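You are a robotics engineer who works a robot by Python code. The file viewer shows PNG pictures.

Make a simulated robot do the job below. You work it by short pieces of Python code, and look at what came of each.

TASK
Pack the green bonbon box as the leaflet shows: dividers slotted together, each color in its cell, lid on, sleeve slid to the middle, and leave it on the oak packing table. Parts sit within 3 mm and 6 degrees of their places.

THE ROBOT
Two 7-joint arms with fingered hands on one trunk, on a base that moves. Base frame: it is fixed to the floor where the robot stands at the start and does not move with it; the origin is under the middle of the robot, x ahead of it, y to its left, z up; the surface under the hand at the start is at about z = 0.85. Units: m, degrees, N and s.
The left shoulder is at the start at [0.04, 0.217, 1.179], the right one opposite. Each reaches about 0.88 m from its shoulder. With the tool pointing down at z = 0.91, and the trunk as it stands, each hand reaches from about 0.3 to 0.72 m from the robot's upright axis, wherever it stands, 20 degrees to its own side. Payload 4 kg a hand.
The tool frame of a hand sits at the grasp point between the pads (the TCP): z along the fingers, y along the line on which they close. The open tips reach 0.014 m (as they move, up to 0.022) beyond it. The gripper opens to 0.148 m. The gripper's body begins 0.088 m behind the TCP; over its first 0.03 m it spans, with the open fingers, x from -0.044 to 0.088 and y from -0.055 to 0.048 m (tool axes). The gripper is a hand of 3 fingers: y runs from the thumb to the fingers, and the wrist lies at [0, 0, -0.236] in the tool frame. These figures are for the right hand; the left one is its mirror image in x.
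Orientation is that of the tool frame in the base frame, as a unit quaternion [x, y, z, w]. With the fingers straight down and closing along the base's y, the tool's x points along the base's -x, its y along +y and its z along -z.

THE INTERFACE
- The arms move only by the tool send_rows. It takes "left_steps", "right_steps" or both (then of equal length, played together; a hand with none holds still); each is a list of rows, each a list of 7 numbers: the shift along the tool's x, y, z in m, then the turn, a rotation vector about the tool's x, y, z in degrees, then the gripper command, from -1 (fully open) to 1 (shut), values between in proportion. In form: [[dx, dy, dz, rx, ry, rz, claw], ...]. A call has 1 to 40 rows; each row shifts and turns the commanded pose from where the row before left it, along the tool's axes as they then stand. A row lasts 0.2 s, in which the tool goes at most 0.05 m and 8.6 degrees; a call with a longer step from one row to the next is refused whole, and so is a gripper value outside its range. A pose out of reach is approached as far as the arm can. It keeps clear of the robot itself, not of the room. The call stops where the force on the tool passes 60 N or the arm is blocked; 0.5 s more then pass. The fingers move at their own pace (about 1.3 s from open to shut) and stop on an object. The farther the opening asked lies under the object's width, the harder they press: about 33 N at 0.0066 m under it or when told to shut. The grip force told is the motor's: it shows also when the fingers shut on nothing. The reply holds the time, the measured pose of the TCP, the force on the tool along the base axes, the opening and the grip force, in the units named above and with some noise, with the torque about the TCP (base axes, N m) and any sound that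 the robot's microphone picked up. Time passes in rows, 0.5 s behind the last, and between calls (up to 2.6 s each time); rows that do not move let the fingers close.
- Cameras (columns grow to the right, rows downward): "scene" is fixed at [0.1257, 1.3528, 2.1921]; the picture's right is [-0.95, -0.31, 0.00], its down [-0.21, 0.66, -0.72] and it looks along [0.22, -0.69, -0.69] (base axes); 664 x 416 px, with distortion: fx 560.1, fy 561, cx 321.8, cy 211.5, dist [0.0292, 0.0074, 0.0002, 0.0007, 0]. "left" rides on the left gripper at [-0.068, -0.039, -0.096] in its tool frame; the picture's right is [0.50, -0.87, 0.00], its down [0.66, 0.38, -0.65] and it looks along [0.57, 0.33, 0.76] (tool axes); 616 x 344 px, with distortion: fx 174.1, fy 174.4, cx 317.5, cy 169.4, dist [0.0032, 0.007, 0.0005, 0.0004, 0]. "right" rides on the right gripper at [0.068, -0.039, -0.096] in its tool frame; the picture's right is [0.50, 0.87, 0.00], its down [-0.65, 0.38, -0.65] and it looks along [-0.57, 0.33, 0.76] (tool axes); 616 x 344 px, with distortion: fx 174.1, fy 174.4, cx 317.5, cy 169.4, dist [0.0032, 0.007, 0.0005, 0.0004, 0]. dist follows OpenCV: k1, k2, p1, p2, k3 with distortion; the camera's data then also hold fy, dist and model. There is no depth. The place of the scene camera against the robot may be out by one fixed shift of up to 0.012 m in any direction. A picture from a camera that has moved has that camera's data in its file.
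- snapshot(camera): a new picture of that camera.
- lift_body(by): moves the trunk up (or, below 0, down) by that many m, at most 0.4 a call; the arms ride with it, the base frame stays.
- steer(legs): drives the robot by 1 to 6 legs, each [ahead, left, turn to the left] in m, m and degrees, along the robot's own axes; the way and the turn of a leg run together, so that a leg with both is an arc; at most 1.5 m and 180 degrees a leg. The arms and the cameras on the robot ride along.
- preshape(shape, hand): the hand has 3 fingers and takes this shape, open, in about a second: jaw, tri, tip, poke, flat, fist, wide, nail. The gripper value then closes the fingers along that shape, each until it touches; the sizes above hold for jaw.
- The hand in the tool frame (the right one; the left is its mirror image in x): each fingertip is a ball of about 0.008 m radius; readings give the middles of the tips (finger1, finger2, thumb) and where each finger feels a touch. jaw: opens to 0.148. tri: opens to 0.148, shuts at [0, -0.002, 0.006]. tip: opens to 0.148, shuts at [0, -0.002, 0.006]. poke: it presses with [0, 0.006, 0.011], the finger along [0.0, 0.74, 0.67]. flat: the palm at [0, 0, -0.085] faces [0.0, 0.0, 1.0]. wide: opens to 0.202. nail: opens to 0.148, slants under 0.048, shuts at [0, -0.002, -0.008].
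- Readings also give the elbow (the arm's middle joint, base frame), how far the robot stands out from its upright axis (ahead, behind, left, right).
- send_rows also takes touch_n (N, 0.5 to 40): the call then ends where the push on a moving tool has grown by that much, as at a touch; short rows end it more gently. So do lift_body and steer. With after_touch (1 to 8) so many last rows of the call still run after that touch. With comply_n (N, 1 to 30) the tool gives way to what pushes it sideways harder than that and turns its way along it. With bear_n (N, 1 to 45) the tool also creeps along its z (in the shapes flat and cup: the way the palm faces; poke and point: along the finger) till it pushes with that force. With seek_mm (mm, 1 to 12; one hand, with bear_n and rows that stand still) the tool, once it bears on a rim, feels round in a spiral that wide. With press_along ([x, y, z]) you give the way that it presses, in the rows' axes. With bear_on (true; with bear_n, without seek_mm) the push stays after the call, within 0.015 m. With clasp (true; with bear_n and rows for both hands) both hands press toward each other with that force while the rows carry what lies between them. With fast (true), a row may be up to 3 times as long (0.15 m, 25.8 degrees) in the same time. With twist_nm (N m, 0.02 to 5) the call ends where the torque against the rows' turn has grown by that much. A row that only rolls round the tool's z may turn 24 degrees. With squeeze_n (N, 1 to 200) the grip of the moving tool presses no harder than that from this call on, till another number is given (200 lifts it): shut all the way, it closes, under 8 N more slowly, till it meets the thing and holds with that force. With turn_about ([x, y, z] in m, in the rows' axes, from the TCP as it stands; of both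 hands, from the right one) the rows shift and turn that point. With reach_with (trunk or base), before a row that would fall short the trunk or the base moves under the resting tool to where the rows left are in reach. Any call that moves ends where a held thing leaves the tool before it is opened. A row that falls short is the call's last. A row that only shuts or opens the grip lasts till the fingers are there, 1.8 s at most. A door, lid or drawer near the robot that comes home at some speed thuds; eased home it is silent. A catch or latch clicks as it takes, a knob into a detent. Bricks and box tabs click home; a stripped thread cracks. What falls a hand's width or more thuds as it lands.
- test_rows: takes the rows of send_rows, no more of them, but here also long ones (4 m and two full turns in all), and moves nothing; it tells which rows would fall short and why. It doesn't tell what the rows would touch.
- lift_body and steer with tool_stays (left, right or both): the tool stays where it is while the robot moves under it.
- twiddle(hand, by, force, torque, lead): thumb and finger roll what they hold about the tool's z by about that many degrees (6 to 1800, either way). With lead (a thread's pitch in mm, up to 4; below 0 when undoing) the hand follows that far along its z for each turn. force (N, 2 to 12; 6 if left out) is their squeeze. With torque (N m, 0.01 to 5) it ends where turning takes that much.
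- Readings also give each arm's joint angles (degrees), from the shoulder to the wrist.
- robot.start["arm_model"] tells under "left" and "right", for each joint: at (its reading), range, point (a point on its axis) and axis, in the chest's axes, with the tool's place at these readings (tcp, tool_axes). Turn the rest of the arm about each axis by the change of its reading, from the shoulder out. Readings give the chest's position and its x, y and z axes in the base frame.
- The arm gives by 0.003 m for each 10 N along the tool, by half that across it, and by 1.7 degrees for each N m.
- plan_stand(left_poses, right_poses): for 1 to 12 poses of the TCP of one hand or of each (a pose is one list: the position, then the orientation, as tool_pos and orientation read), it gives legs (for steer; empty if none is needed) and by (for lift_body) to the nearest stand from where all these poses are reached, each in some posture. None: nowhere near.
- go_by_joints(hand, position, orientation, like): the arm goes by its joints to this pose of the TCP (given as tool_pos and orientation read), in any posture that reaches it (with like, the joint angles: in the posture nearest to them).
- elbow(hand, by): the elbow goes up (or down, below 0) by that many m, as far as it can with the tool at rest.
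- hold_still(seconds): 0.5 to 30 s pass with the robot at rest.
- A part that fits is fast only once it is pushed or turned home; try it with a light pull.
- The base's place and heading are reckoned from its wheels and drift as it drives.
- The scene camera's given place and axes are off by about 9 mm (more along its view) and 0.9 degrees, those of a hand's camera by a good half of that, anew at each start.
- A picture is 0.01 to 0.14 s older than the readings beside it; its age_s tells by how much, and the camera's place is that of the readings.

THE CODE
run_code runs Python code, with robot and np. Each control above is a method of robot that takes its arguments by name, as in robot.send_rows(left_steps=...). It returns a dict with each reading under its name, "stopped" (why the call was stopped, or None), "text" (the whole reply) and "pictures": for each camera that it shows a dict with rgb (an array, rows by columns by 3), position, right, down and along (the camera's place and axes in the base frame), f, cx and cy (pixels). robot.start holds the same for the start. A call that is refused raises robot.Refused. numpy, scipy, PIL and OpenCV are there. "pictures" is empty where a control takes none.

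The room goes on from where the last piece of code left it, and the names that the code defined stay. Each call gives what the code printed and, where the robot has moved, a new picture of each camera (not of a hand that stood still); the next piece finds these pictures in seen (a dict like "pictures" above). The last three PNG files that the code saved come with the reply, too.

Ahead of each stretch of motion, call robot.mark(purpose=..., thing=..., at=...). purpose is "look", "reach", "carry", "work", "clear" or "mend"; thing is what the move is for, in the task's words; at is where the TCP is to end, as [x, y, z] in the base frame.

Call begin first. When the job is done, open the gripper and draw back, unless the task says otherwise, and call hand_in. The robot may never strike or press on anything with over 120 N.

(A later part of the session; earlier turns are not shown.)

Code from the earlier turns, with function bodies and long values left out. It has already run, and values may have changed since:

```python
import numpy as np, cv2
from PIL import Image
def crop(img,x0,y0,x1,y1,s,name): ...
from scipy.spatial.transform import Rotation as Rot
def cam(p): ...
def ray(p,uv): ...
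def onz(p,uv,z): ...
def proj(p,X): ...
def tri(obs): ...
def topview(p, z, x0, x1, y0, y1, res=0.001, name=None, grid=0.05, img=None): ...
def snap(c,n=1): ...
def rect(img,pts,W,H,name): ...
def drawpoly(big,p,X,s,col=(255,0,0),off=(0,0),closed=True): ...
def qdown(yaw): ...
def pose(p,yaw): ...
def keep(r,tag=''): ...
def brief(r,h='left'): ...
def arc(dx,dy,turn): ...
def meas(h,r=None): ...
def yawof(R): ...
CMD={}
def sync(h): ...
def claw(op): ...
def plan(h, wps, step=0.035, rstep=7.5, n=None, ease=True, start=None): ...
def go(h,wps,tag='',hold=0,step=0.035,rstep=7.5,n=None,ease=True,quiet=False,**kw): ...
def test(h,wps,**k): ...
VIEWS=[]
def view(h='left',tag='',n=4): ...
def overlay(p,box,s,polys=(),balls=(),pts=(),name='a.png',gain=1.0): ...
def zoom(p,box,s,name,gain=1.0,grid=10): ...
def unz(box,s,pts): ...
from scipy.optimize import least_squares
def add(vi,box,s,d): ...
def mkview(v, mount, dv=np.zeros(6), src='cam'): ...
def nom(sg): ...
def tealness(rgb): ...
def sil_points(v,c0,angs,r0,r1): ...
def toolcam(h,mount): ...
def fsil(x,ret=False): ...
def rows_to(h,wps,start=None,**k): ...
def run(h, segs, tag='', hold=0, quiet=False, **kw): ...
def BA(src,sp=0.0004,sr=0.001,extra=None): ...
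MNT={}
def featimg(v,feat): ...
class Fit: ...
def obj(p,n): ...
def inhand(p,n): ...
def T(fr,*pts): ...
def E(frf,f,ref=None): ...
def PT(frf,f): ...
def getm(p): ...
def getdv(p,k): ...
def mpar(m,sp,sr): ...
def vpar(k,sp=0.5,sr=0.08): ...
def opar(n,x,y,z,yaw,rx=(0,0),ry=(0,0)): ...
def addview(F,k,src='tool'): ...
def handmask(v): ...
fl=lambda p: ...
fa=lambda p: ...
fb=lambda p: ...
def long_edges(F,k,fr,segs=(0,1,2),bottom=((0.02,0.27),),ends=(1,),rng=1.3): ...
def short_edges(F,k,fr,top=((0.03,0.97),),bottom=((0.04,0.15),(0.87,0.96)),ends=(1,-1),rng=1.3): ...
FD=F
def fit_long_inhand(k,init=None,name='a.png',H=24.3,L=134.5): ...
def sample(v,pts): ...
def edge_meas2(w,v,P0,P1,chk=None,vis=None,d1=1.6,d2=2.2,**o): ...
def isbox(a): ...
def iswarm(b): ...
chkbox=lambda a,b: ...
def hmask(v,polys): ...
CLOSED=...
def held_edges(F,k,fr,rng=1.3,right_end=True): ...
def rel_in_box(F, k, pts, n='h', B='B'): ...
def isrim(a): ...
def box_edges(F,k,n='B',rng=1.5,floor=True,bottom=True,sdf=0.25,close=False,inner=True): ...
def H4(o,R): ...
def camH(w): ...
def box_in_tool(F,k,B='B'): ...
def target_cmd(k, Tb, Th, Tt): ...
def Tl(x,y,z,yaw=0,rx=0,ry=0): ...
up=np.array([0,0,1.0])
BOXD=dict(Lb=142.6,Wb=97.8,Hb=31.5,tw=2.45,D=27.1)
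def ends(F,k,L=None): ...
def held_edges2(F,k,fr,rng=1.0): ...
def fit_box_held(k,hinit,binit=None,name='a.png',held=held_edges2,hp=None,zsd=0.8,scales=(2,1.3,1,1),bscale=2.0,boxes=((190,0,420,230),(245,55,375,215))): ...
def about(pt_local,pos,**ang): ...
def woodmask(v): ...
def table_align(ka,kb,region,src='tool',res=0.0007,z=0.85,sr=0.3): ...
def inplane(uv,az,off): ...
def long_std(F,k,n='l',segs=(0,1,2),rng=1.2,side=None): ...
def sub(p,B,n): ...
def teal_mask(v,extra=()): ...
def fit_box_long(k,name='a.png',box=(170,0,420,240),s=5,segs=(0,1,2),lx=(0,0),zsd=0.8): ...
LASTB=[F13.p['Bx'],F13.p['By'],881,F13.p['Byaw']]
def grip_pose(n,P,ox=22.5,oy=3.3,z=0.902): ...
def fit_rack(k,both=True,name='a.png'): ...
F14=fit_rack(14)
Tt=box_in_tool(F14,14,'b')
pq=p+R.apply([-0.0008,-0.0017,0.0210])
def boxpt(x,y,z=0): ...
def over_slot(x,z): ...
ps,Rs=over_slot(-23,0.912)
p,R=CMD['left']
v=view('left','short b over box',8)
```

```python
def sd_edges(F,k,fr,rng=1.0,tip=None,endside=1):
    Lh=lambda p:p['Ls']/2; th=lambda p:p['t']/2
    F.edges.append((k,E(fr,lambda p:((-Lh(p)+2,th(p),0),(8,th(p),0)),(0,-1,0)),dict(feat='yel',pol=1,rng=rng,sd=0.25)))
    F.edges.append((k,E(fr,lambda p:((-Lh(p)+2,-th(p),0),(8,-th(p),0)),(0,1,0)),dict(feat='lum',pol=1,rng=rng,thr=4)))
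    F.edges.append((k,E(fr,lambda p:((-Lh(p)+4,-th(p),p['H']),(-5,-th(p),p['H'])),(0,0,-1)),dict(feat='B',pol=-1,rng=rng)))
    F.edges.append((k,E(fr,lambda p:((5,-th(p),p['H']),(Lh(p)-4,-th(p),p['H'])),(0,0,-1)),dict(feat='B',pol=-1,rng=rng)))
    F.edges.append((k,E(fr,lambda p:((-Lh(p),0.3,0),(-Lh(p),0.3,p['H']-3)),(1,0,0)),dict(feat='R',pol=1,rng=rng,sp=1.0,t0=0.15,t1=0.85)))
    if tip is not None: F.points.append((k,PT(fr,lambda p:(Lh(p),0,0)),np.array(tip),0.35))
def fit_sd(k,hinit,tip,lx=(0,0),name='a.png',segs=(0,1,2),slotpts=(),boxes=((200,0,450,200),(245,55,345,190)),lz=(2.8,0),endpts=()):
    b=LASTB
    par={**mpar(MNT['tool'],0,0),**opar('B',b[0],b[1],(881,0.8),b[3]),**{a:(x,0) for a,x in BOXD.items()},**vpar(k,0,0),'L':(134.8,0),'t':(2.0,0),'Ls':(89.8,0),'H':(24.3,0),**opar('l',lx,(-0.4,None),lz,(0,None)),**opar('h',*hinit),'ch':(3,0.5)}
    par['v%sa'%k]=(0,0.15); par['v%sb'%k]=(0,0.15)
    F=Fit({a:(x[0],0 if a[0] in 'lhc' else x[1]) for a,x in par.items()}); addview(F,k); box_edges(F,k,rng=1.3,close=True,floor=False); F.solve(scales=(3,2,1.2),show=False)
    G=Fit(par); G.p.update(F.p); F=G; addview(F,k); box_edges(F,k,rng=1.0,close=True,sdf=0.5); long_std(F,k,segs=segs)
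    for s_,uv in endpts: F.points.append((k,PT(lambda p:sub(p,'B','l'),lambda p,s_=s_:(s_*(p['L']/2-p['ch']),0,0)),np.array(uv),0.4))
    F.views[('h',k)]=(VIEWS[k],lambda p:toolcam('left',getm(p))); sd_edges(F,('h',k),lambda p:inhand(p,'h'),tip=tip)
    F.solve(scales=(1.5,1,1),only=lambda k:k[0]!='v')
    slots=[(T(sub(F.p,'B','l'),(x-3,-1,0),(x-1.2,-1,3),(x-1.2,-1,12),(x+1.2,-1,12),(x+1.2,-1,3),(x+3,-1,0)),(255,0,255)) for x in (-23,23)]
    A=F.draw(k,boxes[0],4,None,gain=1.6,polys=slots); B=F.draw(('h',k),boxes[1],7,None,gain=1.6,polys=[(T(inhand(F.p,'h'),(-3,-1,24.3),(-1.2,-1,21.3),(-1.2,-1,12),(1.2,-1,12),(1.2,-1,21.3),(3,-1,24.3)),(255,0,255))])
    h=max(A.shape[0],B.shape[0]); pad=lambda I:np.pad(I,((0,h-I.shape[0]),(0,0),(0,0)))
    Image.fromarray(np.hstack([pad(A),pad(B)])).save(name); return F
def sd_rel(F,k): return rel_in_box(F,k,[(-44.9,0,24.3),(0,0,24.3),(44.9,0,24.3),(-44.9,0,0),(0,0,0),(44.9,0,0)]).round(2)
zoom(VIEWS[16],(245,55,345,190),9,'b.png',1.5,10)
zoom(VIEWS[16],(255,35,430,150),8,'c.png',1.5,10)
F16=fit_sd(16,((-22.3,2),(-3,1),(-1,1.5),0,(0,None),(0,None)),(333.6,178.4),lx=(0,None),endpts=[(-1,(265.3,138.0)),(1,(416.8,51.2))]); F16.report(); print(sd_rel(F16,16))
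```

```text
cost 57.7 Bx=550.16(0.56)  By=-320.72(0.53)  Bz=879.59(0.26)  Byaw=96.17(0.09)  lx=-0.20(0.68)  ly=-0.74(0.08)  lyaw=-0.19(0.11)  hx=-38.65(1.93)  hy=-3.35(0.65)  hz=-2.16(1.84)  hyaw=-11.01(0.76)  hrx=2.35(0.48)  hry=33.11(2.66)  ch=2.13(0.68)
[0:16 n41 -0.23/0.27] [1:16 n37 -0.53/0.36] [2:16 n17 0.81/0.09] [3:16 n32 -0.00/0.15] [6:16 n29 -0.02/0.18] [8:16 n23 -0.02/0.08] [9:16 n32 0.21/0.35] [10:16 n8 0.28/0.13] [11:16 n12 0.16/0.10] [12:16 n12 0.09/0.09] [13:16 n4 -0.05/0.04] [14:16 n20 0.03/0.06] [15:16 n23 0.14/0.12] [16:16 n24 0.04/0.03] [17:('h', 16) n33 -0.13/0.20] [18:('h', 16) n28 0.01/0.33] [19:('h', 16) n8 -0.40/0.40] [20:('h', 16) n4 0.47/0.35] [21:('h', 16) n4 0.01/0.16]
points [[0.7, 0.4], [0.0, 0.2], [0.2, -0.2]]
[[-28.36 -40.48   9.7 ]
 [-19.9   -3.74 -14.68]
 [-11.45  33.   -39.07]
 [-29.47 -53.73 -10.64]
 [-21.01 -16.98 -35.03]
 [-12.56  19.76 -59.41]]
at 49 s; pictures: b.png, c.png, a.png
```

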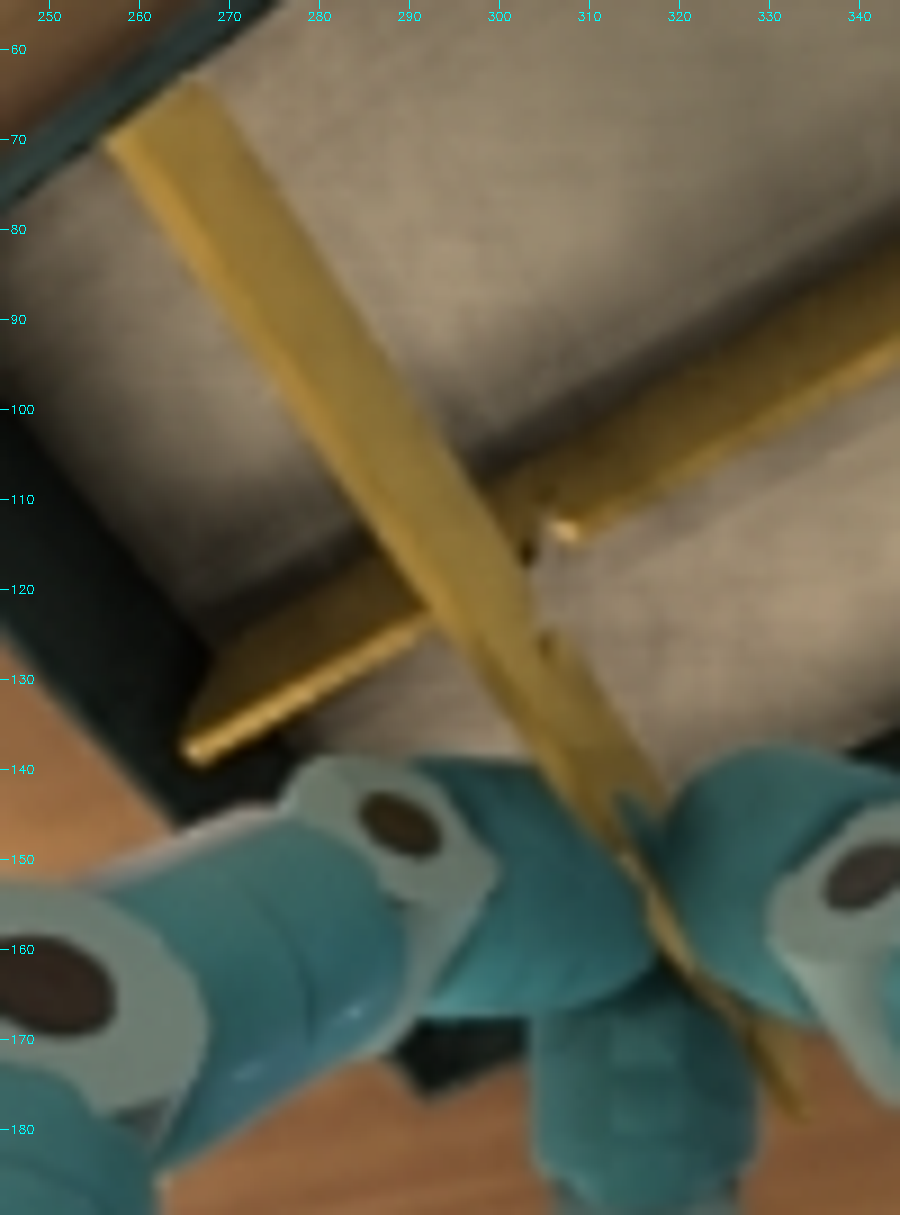

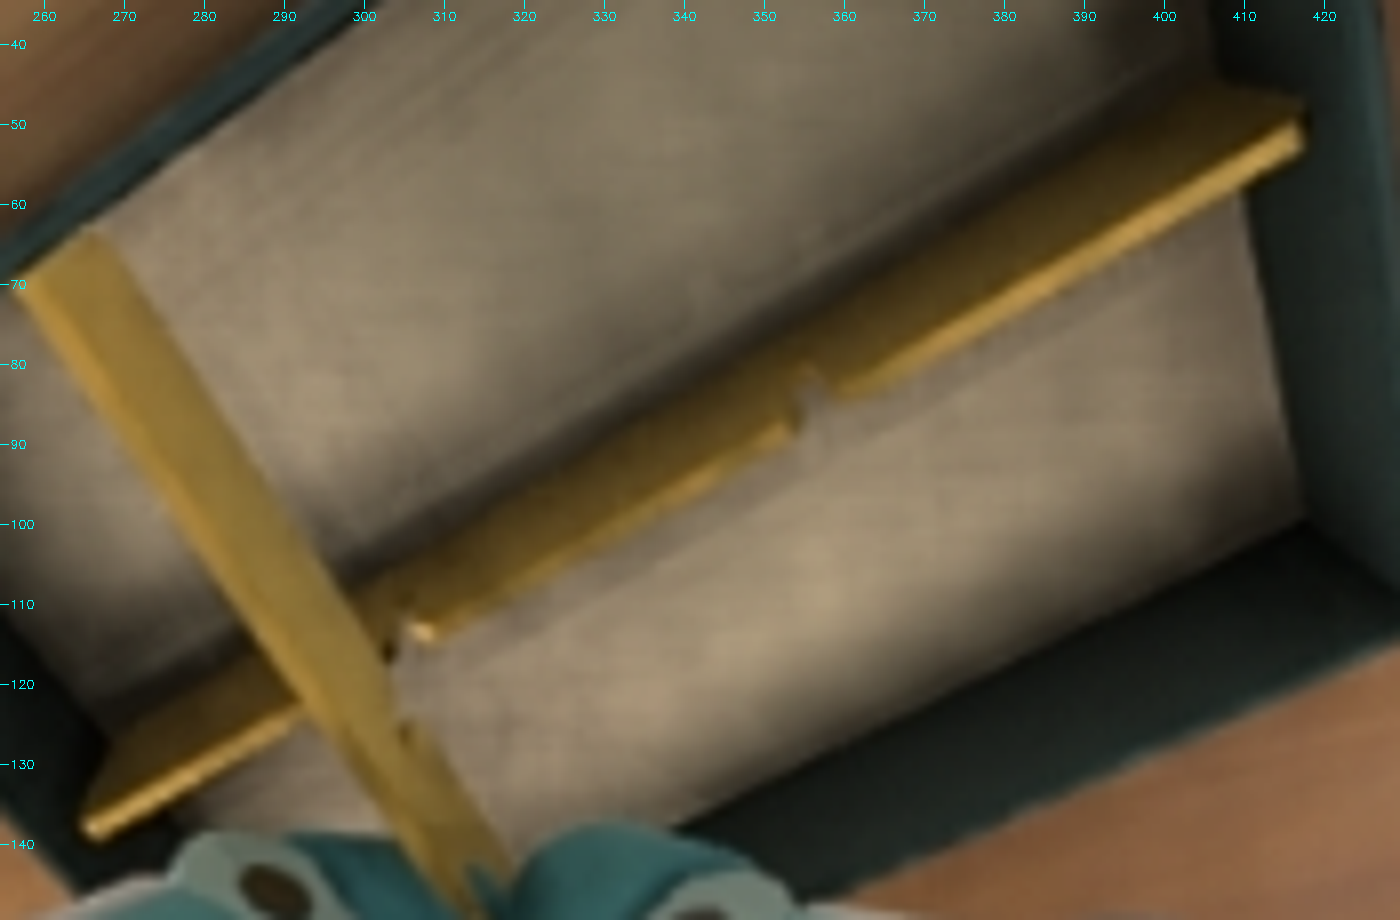

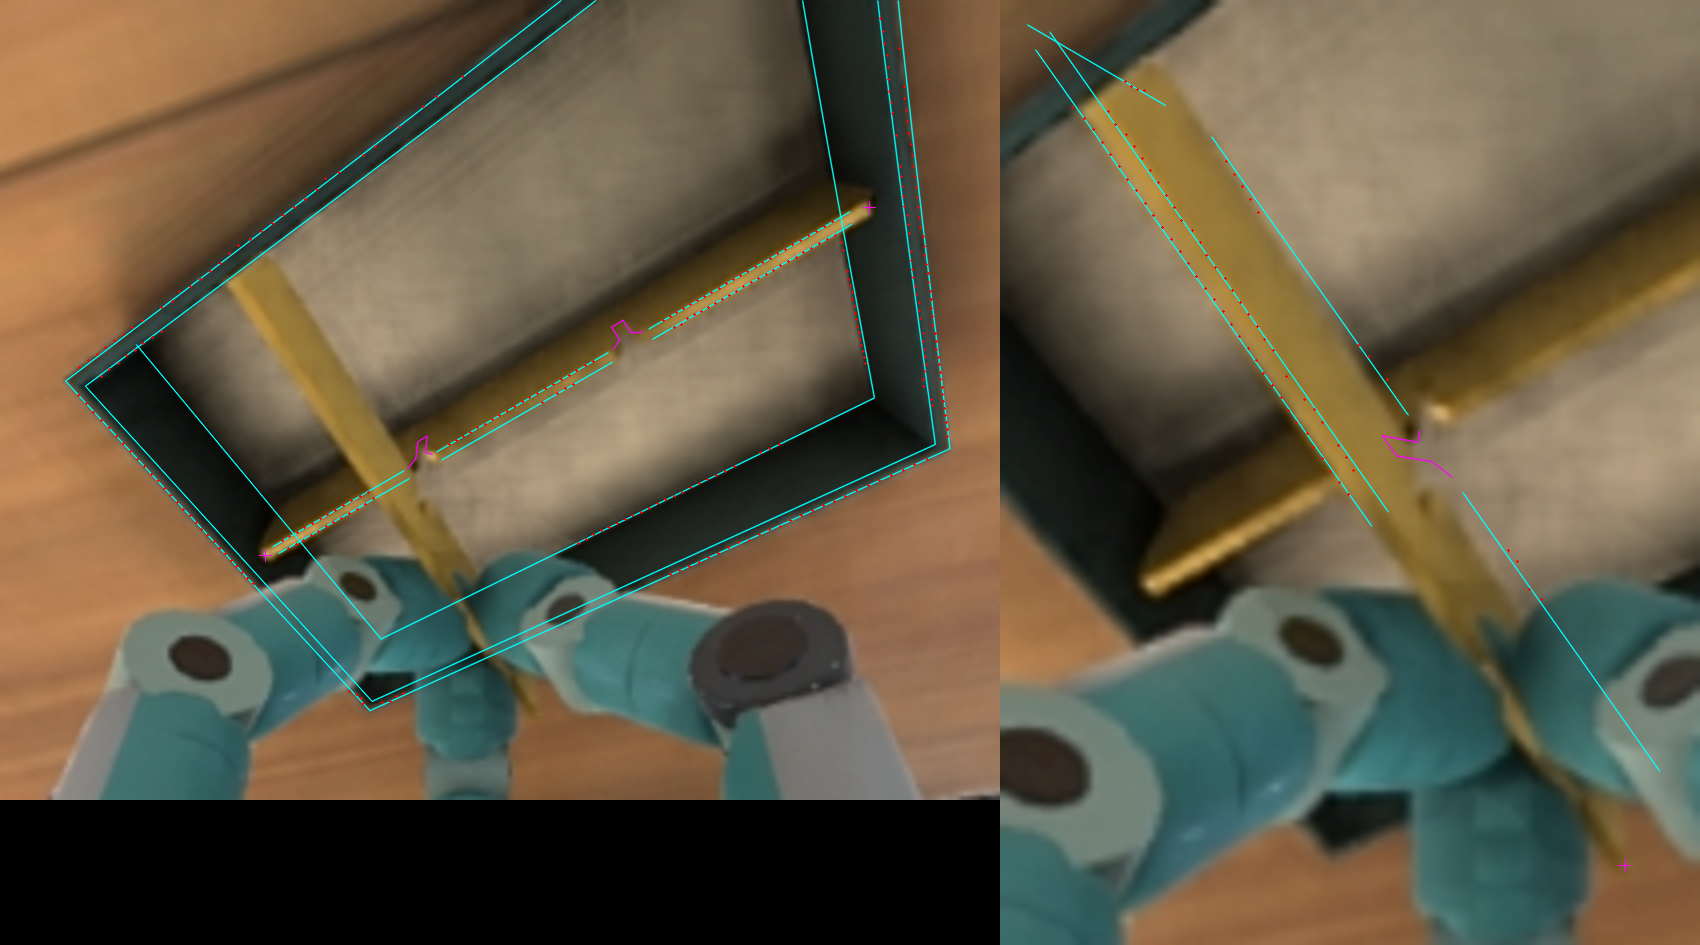

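```python
def box_edges(F,k,n='B',rng=1.5,floor=True,bottom=True,sdf=0.25,close=False,inner=True):
    fr=lambda p:obj(p,n); p=F.p; w=F.views[k][1](p); o,R=fr(p); c=R.T@(cam(w)[0]-o)*1000
    def through(X):
        Y=(X-o)@R*1000; t=(0-Y[:,2])/(c[2]-Y[:,2]); Q=Y+(c-Y)*t[:,None]
        return (np.abs(Q[:,0])<p['Lb']/2-p['tw']-1.5)&(np.abs(Q[:,1])<p['Wb']/2-p['tw']-1.5)
    def hitsfloor(X):
        Y=(X-o)@R*1000; t=(p['D']-Y[:,2])/(Y[:,2]-c[2]); Q=Y+(Y-c)*t[:,None]
        return (np.abs(Q[:,0])<p['Lb']/2-p['tw']-3)&(np.abs(Q[:,1])<p['Wb']/2-p['tw']-3)
    for ax in (0,1):
        for sg in (1,-1):
            def seg(p,inner,z,ax=ax,sg=sg):
                a=p['Lb']/2-inner*p['tw']; b=p['Wb']/2-inner*p['tw']
                return ((sg*a,-b,z),(sg*a,b,z)) if ax==0 else ((-a,sg*b,z),(a,sg*b,z))
            nrm=np.zeros(3); nrm[ax]=sg; half=(p['Lb'] if ax==0 else p['Wb'])/2
            facing=c[ax]*sg-half
            base=dict(feat='lum',pol=-1,rng=rng,chk=chkbox,t0=0.03,t1=0.97)
            if facing<1.0: F.edges.append((k,E(fr,lambda p,seg=seg:seg(p,0,0),-nrm),dict(base,feat='R',chk=lambda a,b:(isbox(a)|isrim(a))&iswarm(b))))
            elif facing>4 and bottom: F.edges.append((k,E(fr,lambda p,seg=seg:seg(p,0,p['Hb']),(0,0,-1)),dict(base,sd=0.3)))
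            if inner and facing>-2: F.edges.append((k,E(fr,lambda p,seg=seg:seg(p,1,0),nrm),dict(base,chk=lambda a,b:(isbox(a)|isrim(a))&iswarm(b)&(b[:,0]>a[:,1]+15))))
            if facing<-12 and floor: F.edges.append((k,E(fr,lambda p,seg=seg:seg(p,1,p['D']),(0,0,-1)),dict(base,vis=through,sd=sdf)))
    for sx in (1,-1):
        for sy in (1,-1):
            fx=c[0]*sx-p['Lb']/2; fy=c[1]*sy-p['Wb']/2
            if fx*fy<0 and max(fx,fy)>8: F.edges.append((k,E(fr,lambda p,sx=sx,sy=sy:((sx*p['Lb']/2,sy*p['Wb']/2,0),(sx*p['Lb']/2,sy*p['Wb']/2,p['Hb'])),(-sx,-sy,0)),dict(feat='lum',pol=-1,rng=rng,chk=chkbox,t0=0.15,t1=0.85)))
ks=(1,7,8,10,11,13,16)
par={**mpar(MNT['tool'],0,0),**opar('B',550.8,-321.5,881,96.15),'Lb':(142.6,0.5),'Wb':(97.8,None),'Hb':(31.5,None),'tw':(2.9,None),'D':(27.1,None)}
for k in ks: par.update(vpar(k,0.7,0.12))
F=Fit(par)
for k in ks: addview(F,k); box_edges(F,k,rng=1.2)
F.solve(scales=(2,1.3,1),only=lambda k:k[0]!='v'); F.report(); FB2=F
print({k:[round(F.p['v%d%s'%(k,a)],2) for a in 'xyzabc'] for k in ks})
F.draw(16,(200,0,450,200),6,'a.png',gain=1.8)
```

```text
cost 59.5 Bx=551.04(0.37)  By=-321.09(0.55)  Bz=880.39(0.55)  Byaw=96.32(0.06)  Lb=142.45(0.40)  Wb=97.88(0.29)  Hb=31.13(0.31)  tw=2.80(0.06)  D=26.93(0.17)
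[0:1 n41 0.07/0.08] [1:1 n30 -0.02/0.06] [2:1 n20 0.03/0.08] [3:1 n18 -0.01/0.06] [4:1 n20 -0.04/0.19] [5:1 n15 -0.21/0.32] [6:1 n40 0.18/0.29] [7:1 n37 -0.09/0.16] [8:1 n10 -0.12/0.11] [10:7 n20 0.08/0.12] [11:7 n16 -0.05/0.08] [12:7 n11 0.08/0.08] [13:7 n3 -0.01/0.05] [14:7 n14 -0.14/0.08] [15:7 n9 -0.16/0.06] [16:7 n5 -0.01/0.41] [17:7 n2 0.12/0.02] [20:8 n12 -0.09/0.07] [22:8 n1 1.05/0.00] [23:8 n32 0.05/0.18] [24:8 n9 -0.17/0.10] [25:8 n43 0.06/0.33] [26:10 n11 0.02/0.09] [27:10 n1 -0.30/0.00] [28:10 n58 0.03/0.05] [29:10 n1 0.08/0.00] [30:10 n34 -0.08/0.11] [31:10 n4 -0.18/0.04] [32:10 n44 0.04/0.21] [33:10 n56 0.13/0.07] [34:10 n8 0.05/0.09] [36:11 n22 0.03/0.10] [37:11 n3 0.11/0.08] [38:11 n59 -0.09/0.06] [40:11 n31 0.01/0.09] [41:11 n3 0.05/0.06] [42:11 n37 -0.11/0.20] [43:11 n48 0.02/0.08] [44:11 n10 -0.05/0.05] [45:11 n2 0.38/0.17] [46:13 n30 0.13/0.11] [47:13 n10 0.14/0.09] [48:13 n60 -0.12/0.09] [49:13 n1 0.36/0.00] [50:13 n36 -0.03/0.07] [51:13 n11 0.02/0.07] [52:13 n31 -0.20/0.19] [53:13 n38 0.12/0.10] [54:13 n11 -0.02/0.06] [55:13 n5 0.17/0.07] [56:16 n45 0.04/0.19] [57:16 n29 0.17/0.10] [58:16 n32 -0.03/0.16] [60:16 n29 0.03/0.21] [61:16 n24 -0.16/0.08] [62:16 n34 -0.33/0.44] [63:16 n33 -0.15/0.08]
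{1: [np.float64(-0.4), np.float64(-0.07), np.float64(-0.07), np.float64(0.21), np.float64(-0.02), np.float64(0.0)], 7: [np.float64(0.41), np.float64(1.05), np.float64(0.1), np.float64(0.16), np.float64(-0.01), np.float64(-0.04)], 8: [np.float64(-0.14), np.float64(1.85), np.float64(-0.12), np.float64(-0.05), np.float64(-0.11), np.float64(-0.04)], 10: [np.float64(0.24), np.float64(-0.13), np.float64(-0.36), np.float64(0.06), np.float64(-0.07), np.float64(0.01)], 11: [np.float64(-0.13), np.float64(0.01), np.float64(-0.4), np.float64(0.02), np.float64(0.02), np.float64(-0.04)], 13: [np.float64(0.22), np.float64(-0.41), np.float64(0.27), np.float64(0.11), np.float64(0.05), np.float64(0.04)], 16: [np.float64(-0.17), np.float64(-0.8), np.float64(1.13), np.float64(0.01), np.float64(-0.08), np.float64(0.07)]}
at 49 s; pictures: a.png
```

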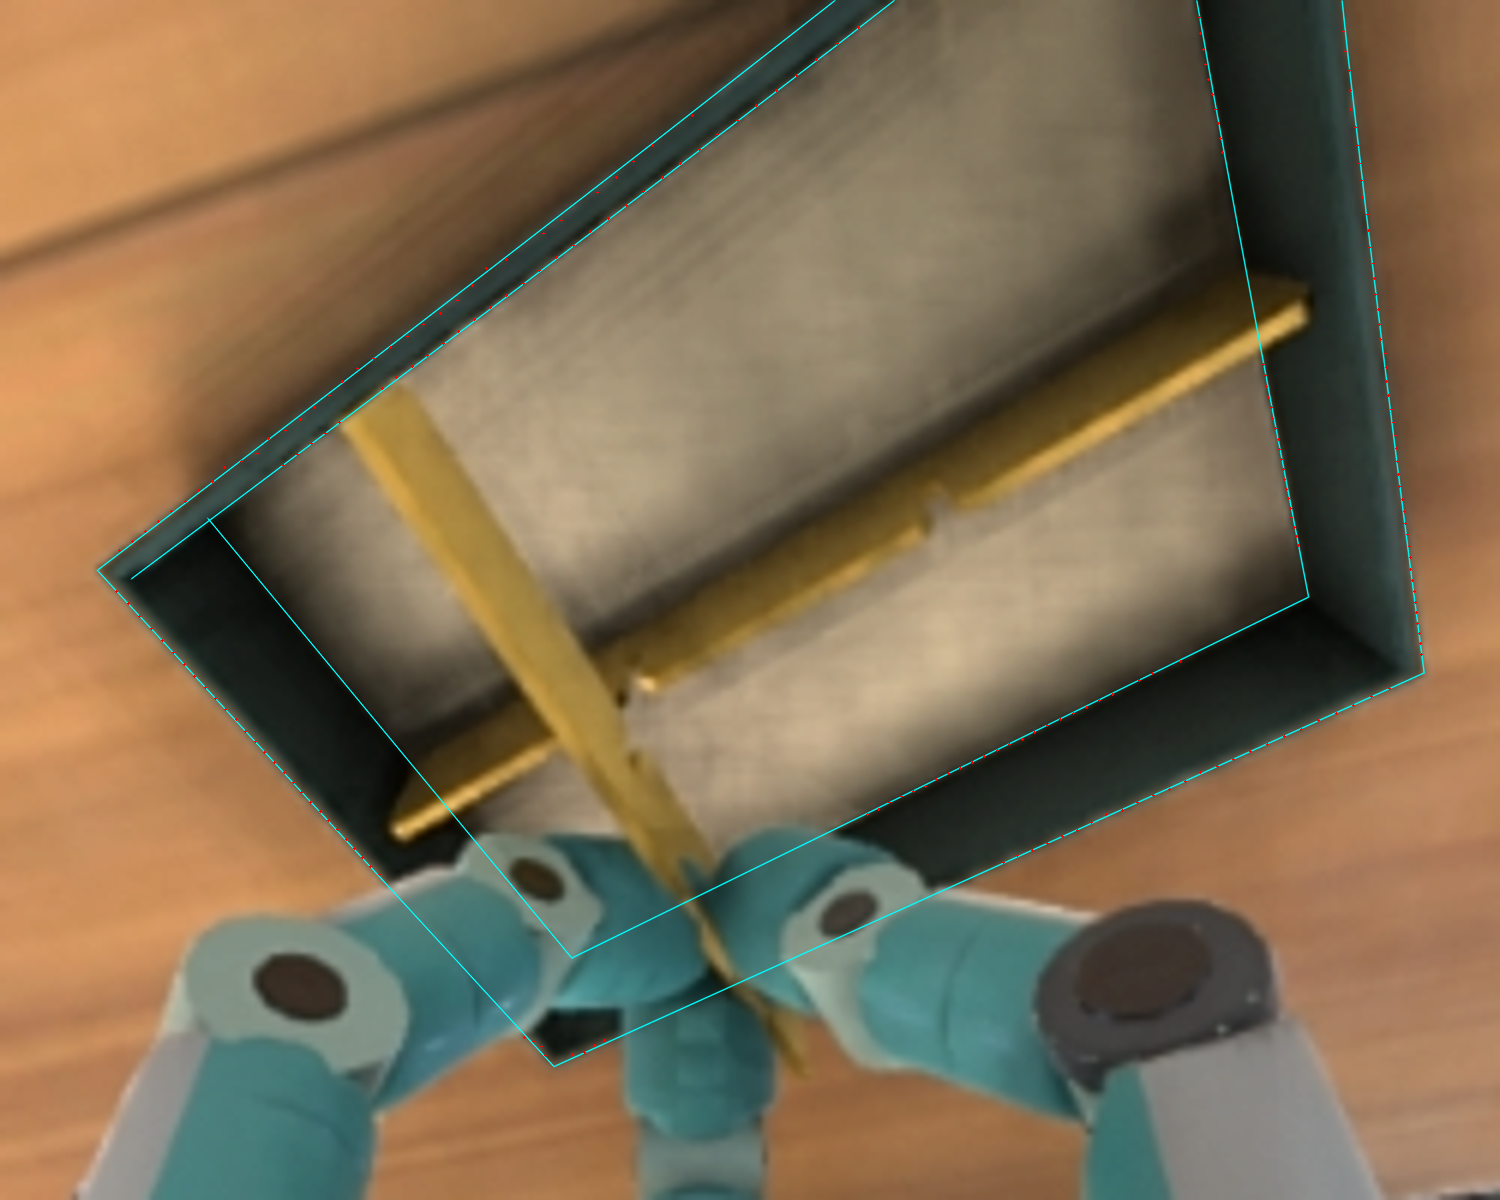

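```python
BOXD=dict(Lb=142.45,Wb=97.9,Hb=31.1,tw=2.8,D=26.9)
LASTB=[551.0,-321.1,880.5,96.3]
def sd_edges(F,k,fr,rng=1.0,tip=None):
    Lh=lambda p:p['Ls']/2; th=lambda p:p['t']/2
    F.edges.append((k,E(fr,lambda p:((-Lh(p)+2,th(p),0),(8,th(p),0)),(0,-1,0)),dict(feat='yel',pol=1,rng=rng,sd=0.25)))
    F.edges.append((k,E(fr,lambda p:((-Lh(p)+2,-th(p),0),(-15,-th(p),0)),(0,1,0)),dict(feat='lum',pol=1,rng=rng,thr=4)))
    F.edges.append((k,E(fr,lambda p:((-Lh(p)+4,-th(p),p['H']),(-15,-th(p),p['H'])),(0,0,-1)),dict(feat='B',pol=-1,rng=rng)))
    F.edges.append((k,E(fr,lambda p:((5,-th(p),p['H']),(Lh(p)-4,-th(p),p['H'])),(0,0,-1)),dict(feat='B',pol=-1,rng=rng)))
    F.edges.append((k,E(fr,lambda p:((-Lh(p),0.3,0),(-Lh(p),0.3,p['H']-3)),(1,0,0)),dict(feat='R',pol=1,rng=rng,sp=1.0,t0=0.15,t1=0.85)))
    if tip is not None:
        F.points.append((k,PT(fr,lambda p:(Lh(p),0,0)),np.array(tip[1]),0.35)); F.points.append((k,PT(fr,lambda p:(-Lh(p),0,0)),np.array(tip[0]),0.35))
tc=toolcam('left',MNT['tool'])
def pnp_sd(tips):
    def f(x):
        fr=inhand(dict(hx=x[0],hy=x[1],hz=x[2],hyaw=x[3],hrx=0,hry=x[4]),'h')
        return np.r_[(proj(tc,T(fr,(-44.9,0,0),(44.9,0,0)))-tips).ravel()/0.3,x[4]/1.0,x[3]/1.0]
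    return least_squares(f,[-22,-3,-1,0,0]).x
tips16=np.array([(257.6,69.6),(333.6,178.4)]); x=pnp_sd(tips16); print(x)
F16=fit_sd(16,((x[0],2),(x[1],1),(x[2],2),(x[3],2),(0,3),(x[4],2)),tips16,lx=(0,None),endpts=[(-1,(265.3,138.0)),(1,(416.8,51.2))],lz=(2.6,0)); F16.report(); print(sd_rel(F16,16))
```

```text
[-23.49253286  -2.77050336  -0.62046768   0.35496808   0.12538481]
cost 29.9 Bx=551.11(0.32)  By=-320.07(0.46)  Bz=879.30(0.17)  Byaw=96.26(0.08)  lx=0.01(0.68)  ly=-0.56(0.07)  lyaw=-0.14(0.10)  hx=-23.69(0.10)  hy=-2.73(0.21)  hz=-0.83(0.53)  hyaw=0.32(0.29)  hrx=2.27(0.42)  hry=0.15(0.55)  ch=2.18(0.67)
[0:16 n45 0.03/0.20] [1:16 n29 0.23/0.10] [2:16 n32 -0.02/0.16] [4:16 n29 0.00/0.19] [5:16 n24 -0.16/0.08] [6:16 n35 -0.34/0.44] [7:16 n33 -0.14/0.08] [8:16 n12 0.16/0.10] [9:16 n12 0.09/0.08] [10:16 n4 -0.06/0.05] [11:16 n20 0.03/0.06] [12:16 n23 0.13/0.12] [13:16 n24 0.04/0.03] [14:('h', 16) n32 -0.19/0.21] [15:('h', 16) n19 -0.06/0.22] [16:('h', 16) n8 -0.03/0.44] [17:('h', 16) n2 0.03/0.37] [18:('h', 16) n9 0.00/0.06]
points [[0.7, 0.4], [0.0, 0.2], [-0.1, 0.0], [-0.5, -0.2]]
[[-19.95 -46.61  -9.7 ]
 [-20.25  -1.71  -9.51]
 [-20.56  43.19  -9.32]
 [-20.99 -46.52 -33.98]
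 [-21.29  -1.62 -33.79]
 [-21.6   43.28 -33.6 ]]
at 49 s; pictures: a.png
```

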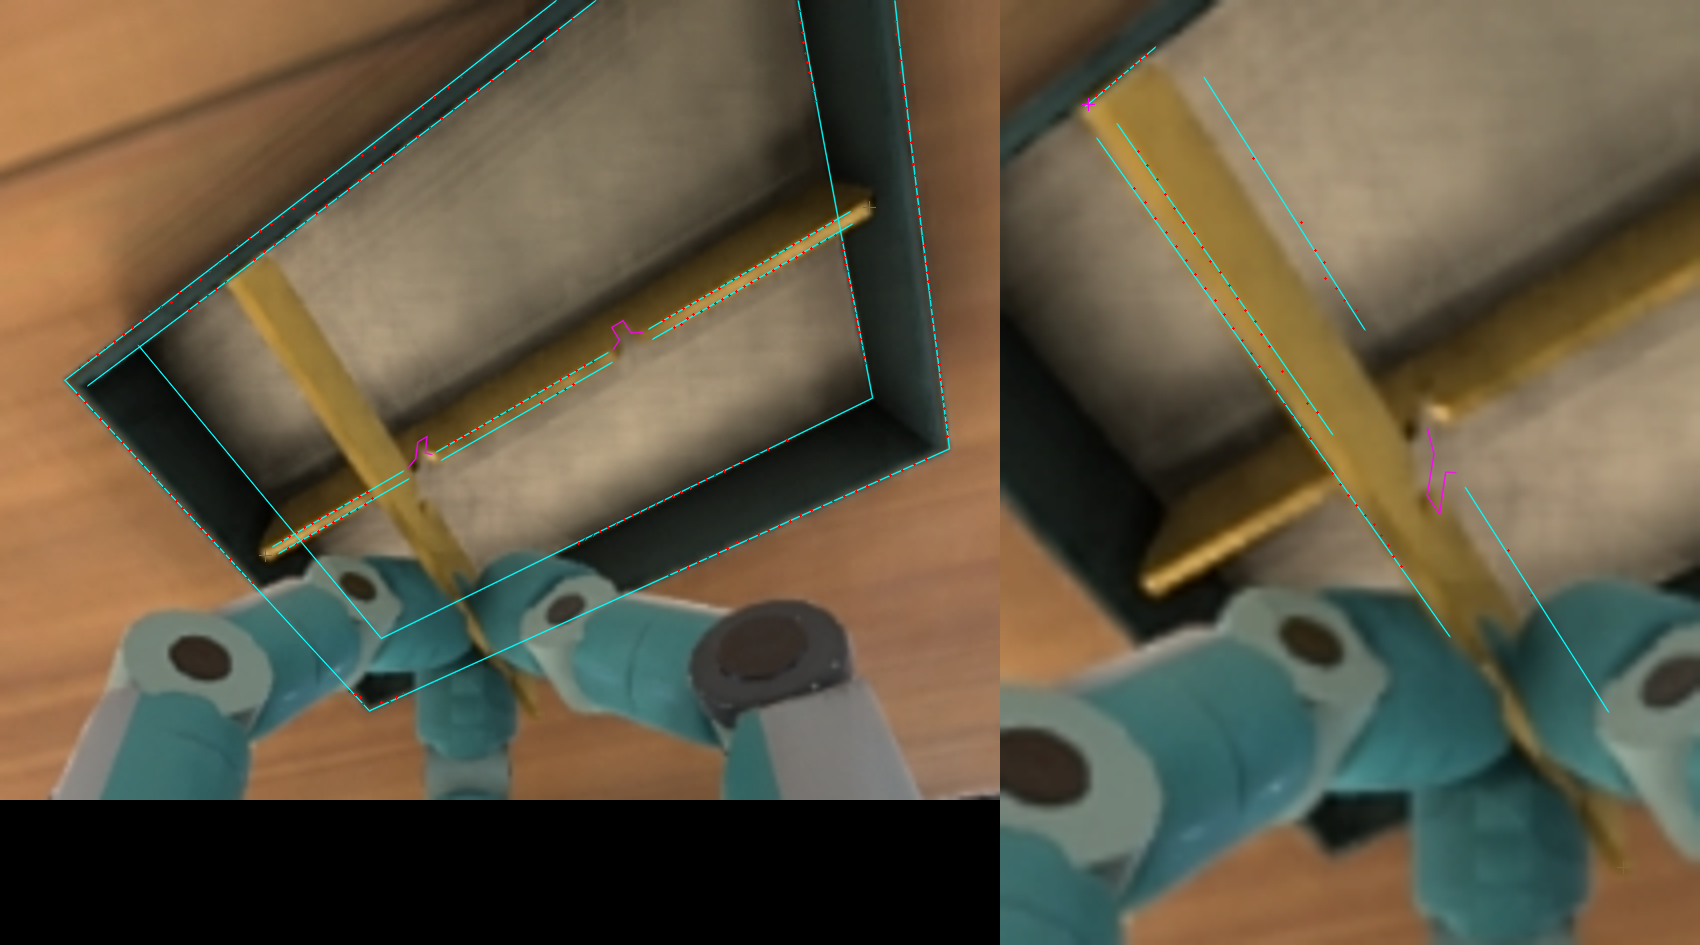

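```python
F16=fit_sd(16,((x[0],2),(x[1],1),(x[2],2),(x[3],2),(-6,None),(x[4],2)),tips16,lx=(0,None),endpts=[(-1,(265.3,138.0)),(1,(416.8,51.2))],lz=(2.6,0)); F16.report(); print(sd_rel(F16,16))
```

```text
cost 26.4 Bx=551.11(0.32)  By=-320.07(0.46)  Bz=879.30(0.17)  Byaw=96.26(0.08)  lx=0.01(0.68)  ly=-0.56(0.07)  lyaw=-0.14(0.10)  hx=-23.68(0.11)  hy=-2.53(0.25)  hz=-0.59(0.63)  hyaw=0.42(0.23)  hrx=-4.00(0.26)  hry=0.36(0.55)  ch=2.18(0.67)
[0:16 n45 0.03/0.20] [1:16 n29 0.23/0.10] [2:16 n32 -0.02/0.16] [4:16 n29 0.00/0.19] [5:16 n24 -0.16/0.08] [6:16 n35 -0.34/0.44] [7:16 n33 -0.14/0.08] [8:16 n12 0.16/0.10] [9:16 n12 0.09/0.08] [10:16 n4 -0.06/0.05] [11:16 n20 0.03/0.06] [12:16 n23 0.13/0.12] [13:16 n24 0.04/0.03] [14:('h', 16) n31 -0.26/0.20] [15:('h', 16) n19 -0.11/0.21] [16:('h', 16) n17 0.04/0.19] [17:('h', 16) n7 -0.05/0.11] [18:('h', 16) n6 0.02/0.07]
points [[0.7, 0.4], [0.0, 0.2], [-0.4, 0.1], [-0.4, -0.2]]
[[-22.72 -46.52  -9.29]
 [-23.1   -1.62  -9.3 ]
 [-23.48  43.28  -9.32]
 [-21.1  -46.51 -33.53]
 [-21.48  -1.61 -33.55]
 [-21.87  43.29 -33.56]]
at 49 s; pictures: a.png
```

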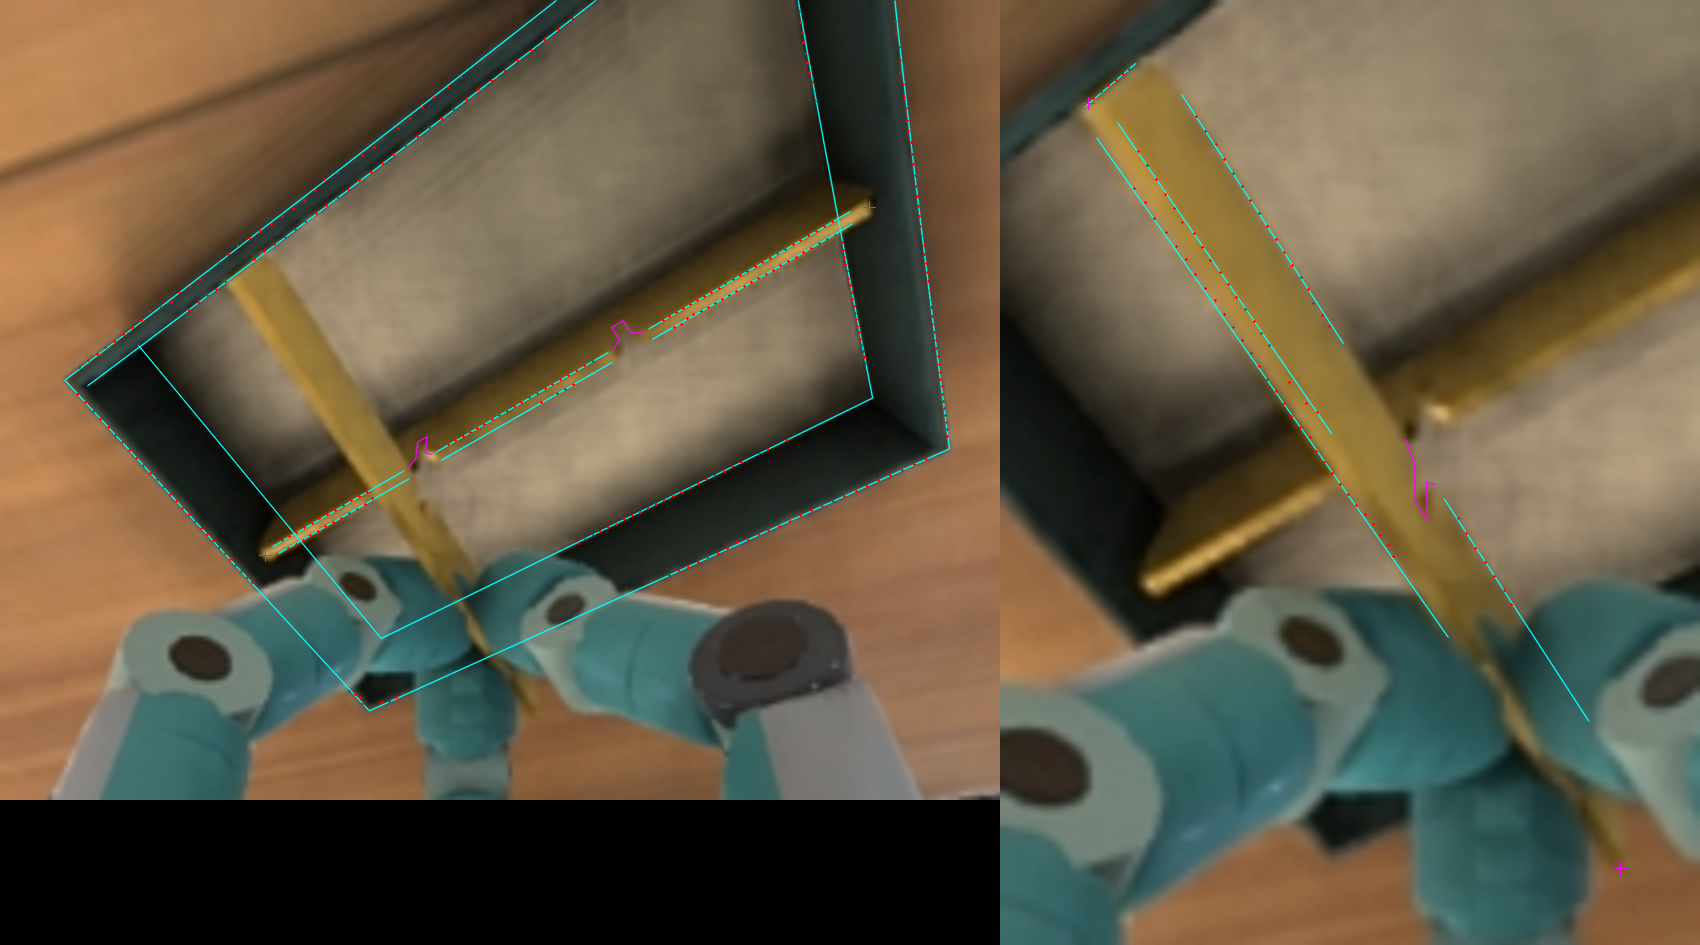

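```python
def sd_target(F,k,x,zb,dy=0.0):
    Tb=box_in_tool(F,k); Th=H4(*inhand(F.p,'h')); p=F.p
    y=p['ly']+np.radians(p['lyaw'])*x
    return target_cmd(k,Tb,Th,Tl(x+p['lx'],y+dy,zb-24.3,yaw=90+p['lyaw']))
pD,RD=sd_target(F16,16,-23,1.0,dy=0.3); p,R=CMD['left']; print(p,pD,np.degrees((R.inv()*RD).as_rotvec()))
r=run('left',[([(pD+0.005*up,RD,None)],dict(n=3,ease=False)),([(pD,RD,None)],dict(n=2,ease=False))],'short b at rim',hold=2,touch_n=2.5)
v=view('left','short b at rim',8); v['mask']=hmask(v,CLOSED)
def find_ld_ends(k):
    pass
p=F16.p
F17=fit_sd(17,((p['hx'],2),(p['hy'],1),(p['hz'],1),(p['hyaw'],2),(p['hrx'],None),(p['hry'],1)),tips16,lx=(0,0),lz=(2.6,0)); F17.report(); print(sd_rel(F17,17))
```

```text
[ 0.52635303 -0.2977554   0.912     ] [ 0.52473258 -0.29669419  0.90160077] [ 3.81094558 -0.01458753 -0.6524966 ]
short b at rim rows 7 stopped None pos [ 0.5234 -0.2968  0.9034] yaw 6.66 err mm [-1.3 -0.1  1.8] eang [ 0.02  0.1  -0.07]
   F [0.0, -0.5, -0.8] M [-0.01, 0.02, 0.0] open 0.009 grip 11.9 J [82.1, 24.5, -87.8, 114.1, -133.4, 107.4, -4.4]
   tips [[-0.006, 0.0036, 0.0032], [0.0065, 0.004, 0.0031], [-0.0003, -0.0087, 0.0035]]
   extra left_mean force [-0.04, -0.26, 0.01]
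   extra left_touch [None, None, [-0.0003, -0.0039, 0.0035]]
   extra right_mean force [-0.19, -0.33, -0.29]
cost 24.7 Bx=550.24(0.28)  By=-320.59(0.37)  Bz=880.71(0.15)  Byaw=96.16(0.08)  ly=-0.63(0.07)  lyaw=-0.17(0.09)  hx=-23.61(0.09)  hy=-2.46(0.23)  hz=-0.47(0.58)  hyaw=0.44(0.21)  hrx=-3.83(0.26)  hry=0.43(0.46)  ch=3.00(0.50)
[0:17 n44 0.02/0.17] [1:17 n28 0.23/0.15] [2:17 n34 0.00/0.06] [4:17 n28 -0.02/0.13] [5:17 n19 -0.04/0.06] [6:17 n34 -0.45/0.40] [7:17 n32 -0.20/0.09] [8:17 n13 0.16/0.14] [9:17 n14 0.07/0.07] [10:17 n9 -0.14/0.07] [11:17 n19 0.04/0.08] [12:17 n25 0.15/0.13] [13:17 n25 0.03/0.03] [14:('h', 17) n31 -0.17/0.24] [15:('h', 17) n18 -0.07/0.24] [16:('h', 17) n17 0.02/0.26] [17:('h', 17) n7 -0.07/0.12] [18:('h', 17) n6 0.03/0.06]
points [[-0.5, 0.2], [-0.3, -0.1]]
[[-24.3  -44.26   1.45]
 [-24.29   0.64   1.06]
 [-24.27  45.54   0.67]
 [-24.29 -44.47 -22.85]
 [-24.28   0.43 -23.24]
 [-24.26  45.33 -23.63]]
at 51 s; pictures: scene, left, a.png
```

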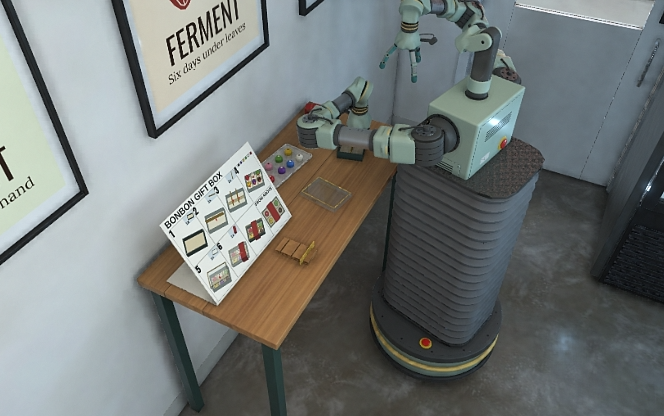

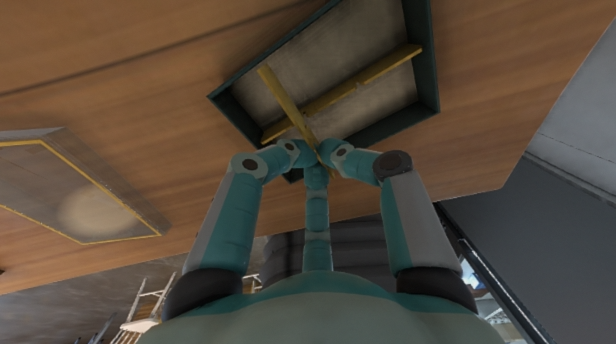

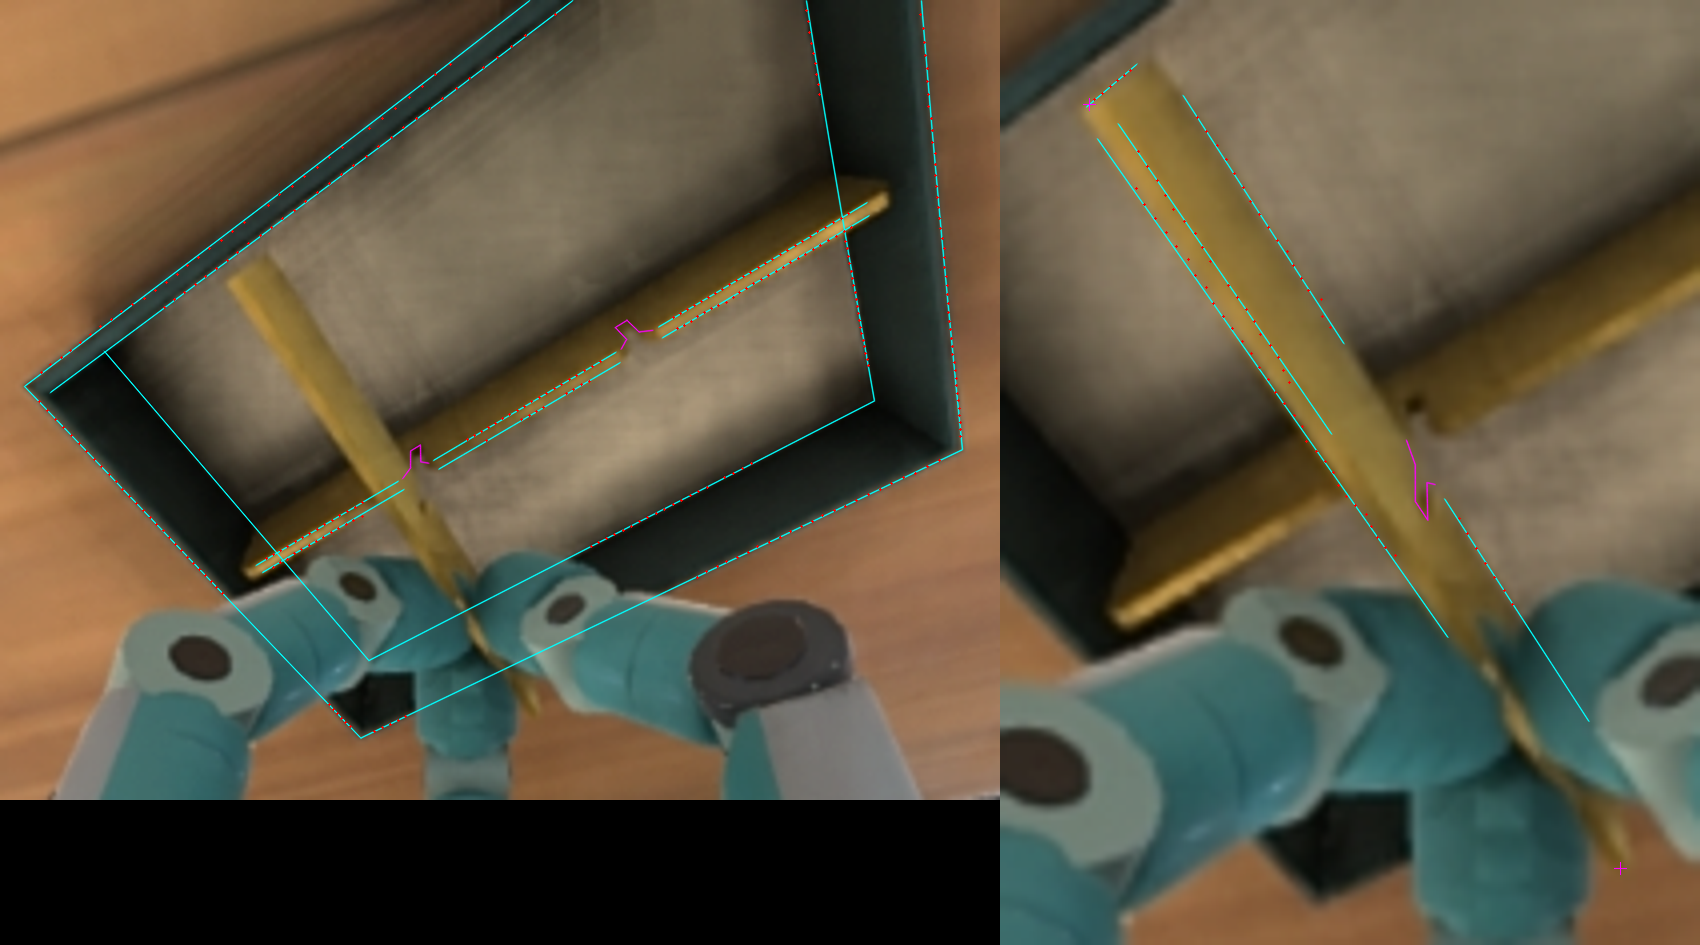

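```python
pD,RD=sd_target(F17,17,-23,6.0,dy=0.15); p,R=CMD['left']; print(p,pD,np.degrees((R.inv()*RD).as_rotvec()))
pD[:2]=p[:2]+0.8*(pD[:2]-p[:2])
r=run('left',[([(np.r_[pD[:2],p[2]-0.0015],RD,None)],dict(n=1)),([(pD,RD,None)],dict(n=2,ease=False))],'short b in mouth',hold=2,touch_n=2.5)
v=view('left','short b in mouth',8); v['mask']=hmask(v,CLOSED)
def refit(F,tips,**kw):
    p=F.p; k=len(VIEWS)-1
    G=fit_sd(k,((p['hx'],2),(p['hy'],1),(p['hz'],1),(p['hyaw'],2),(p['hrx'],None),(p['hry'],1)),tips,**{**dict(lx=(0,0),lz=(2.6,0)),**kw}); print(k,sd_rel(G,k).tolist()); return G
F18=refit(F17,tips16)
```

```text
[ 0.52473258 -0.29669419  0.90160077] [ 0.52572534 -0.29793645  0.89645754] [ 0.02506775 -0.50685223 -0.11858897]
short b in mouth rows 5 stopped None pos [ 0.5251 -0.2976  0.8975] yaw 6.53 err mm [-0.4  0.1  1. ] eang [ 0.13  0.14 -0.32]
   F [-1.3, -0.3, 0.5] M [-0.02, 0.01, 0.01] open 0.009 grip 12.5 J [81.8, 24.1, -88.4, 113.8, -134.1, 107.2, -4.2]
   tips [[-0.006, 0.0036, 0.0032], [0.0065, 0.004, 0.0031], [-0.0003, -0.0087, 0.0035]]
   extra left_mean force [0.05, 0.29, 0.01]
   extra left_touch [None, None, [-0.0001, -0.0041, 0.0039]]
   extra right_mean force [-0.23, 0.11, -0.08]
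cost 22.0 Bx=550.95(0.26)  By=-320.43(0.37)  Bz=879.92(0.14)  Byaw=96.01(0.07)  ly=-0.63(0.06)  lyaw=-0.16(0.09)  hx=-23.63(0.09)  hy=-2.54(0.25)  hz=-0.54(0.63)  hyaw=0.46(0.27)  hrx=-3.98(0.25)  hry=0.32(0.77)  ch=3.00(0.50)
18 [[-23.35, -45.32, 5.82], [-23.31, -0.42, 5.88], [-23.26, 44.48, 5.93], [-23.22, -45.29, -18.48], [-23.17, -0.39, -18.42], [-23.13, 44.51, -18.37]]
at 52 s; pictures: scene, left, a.png
```

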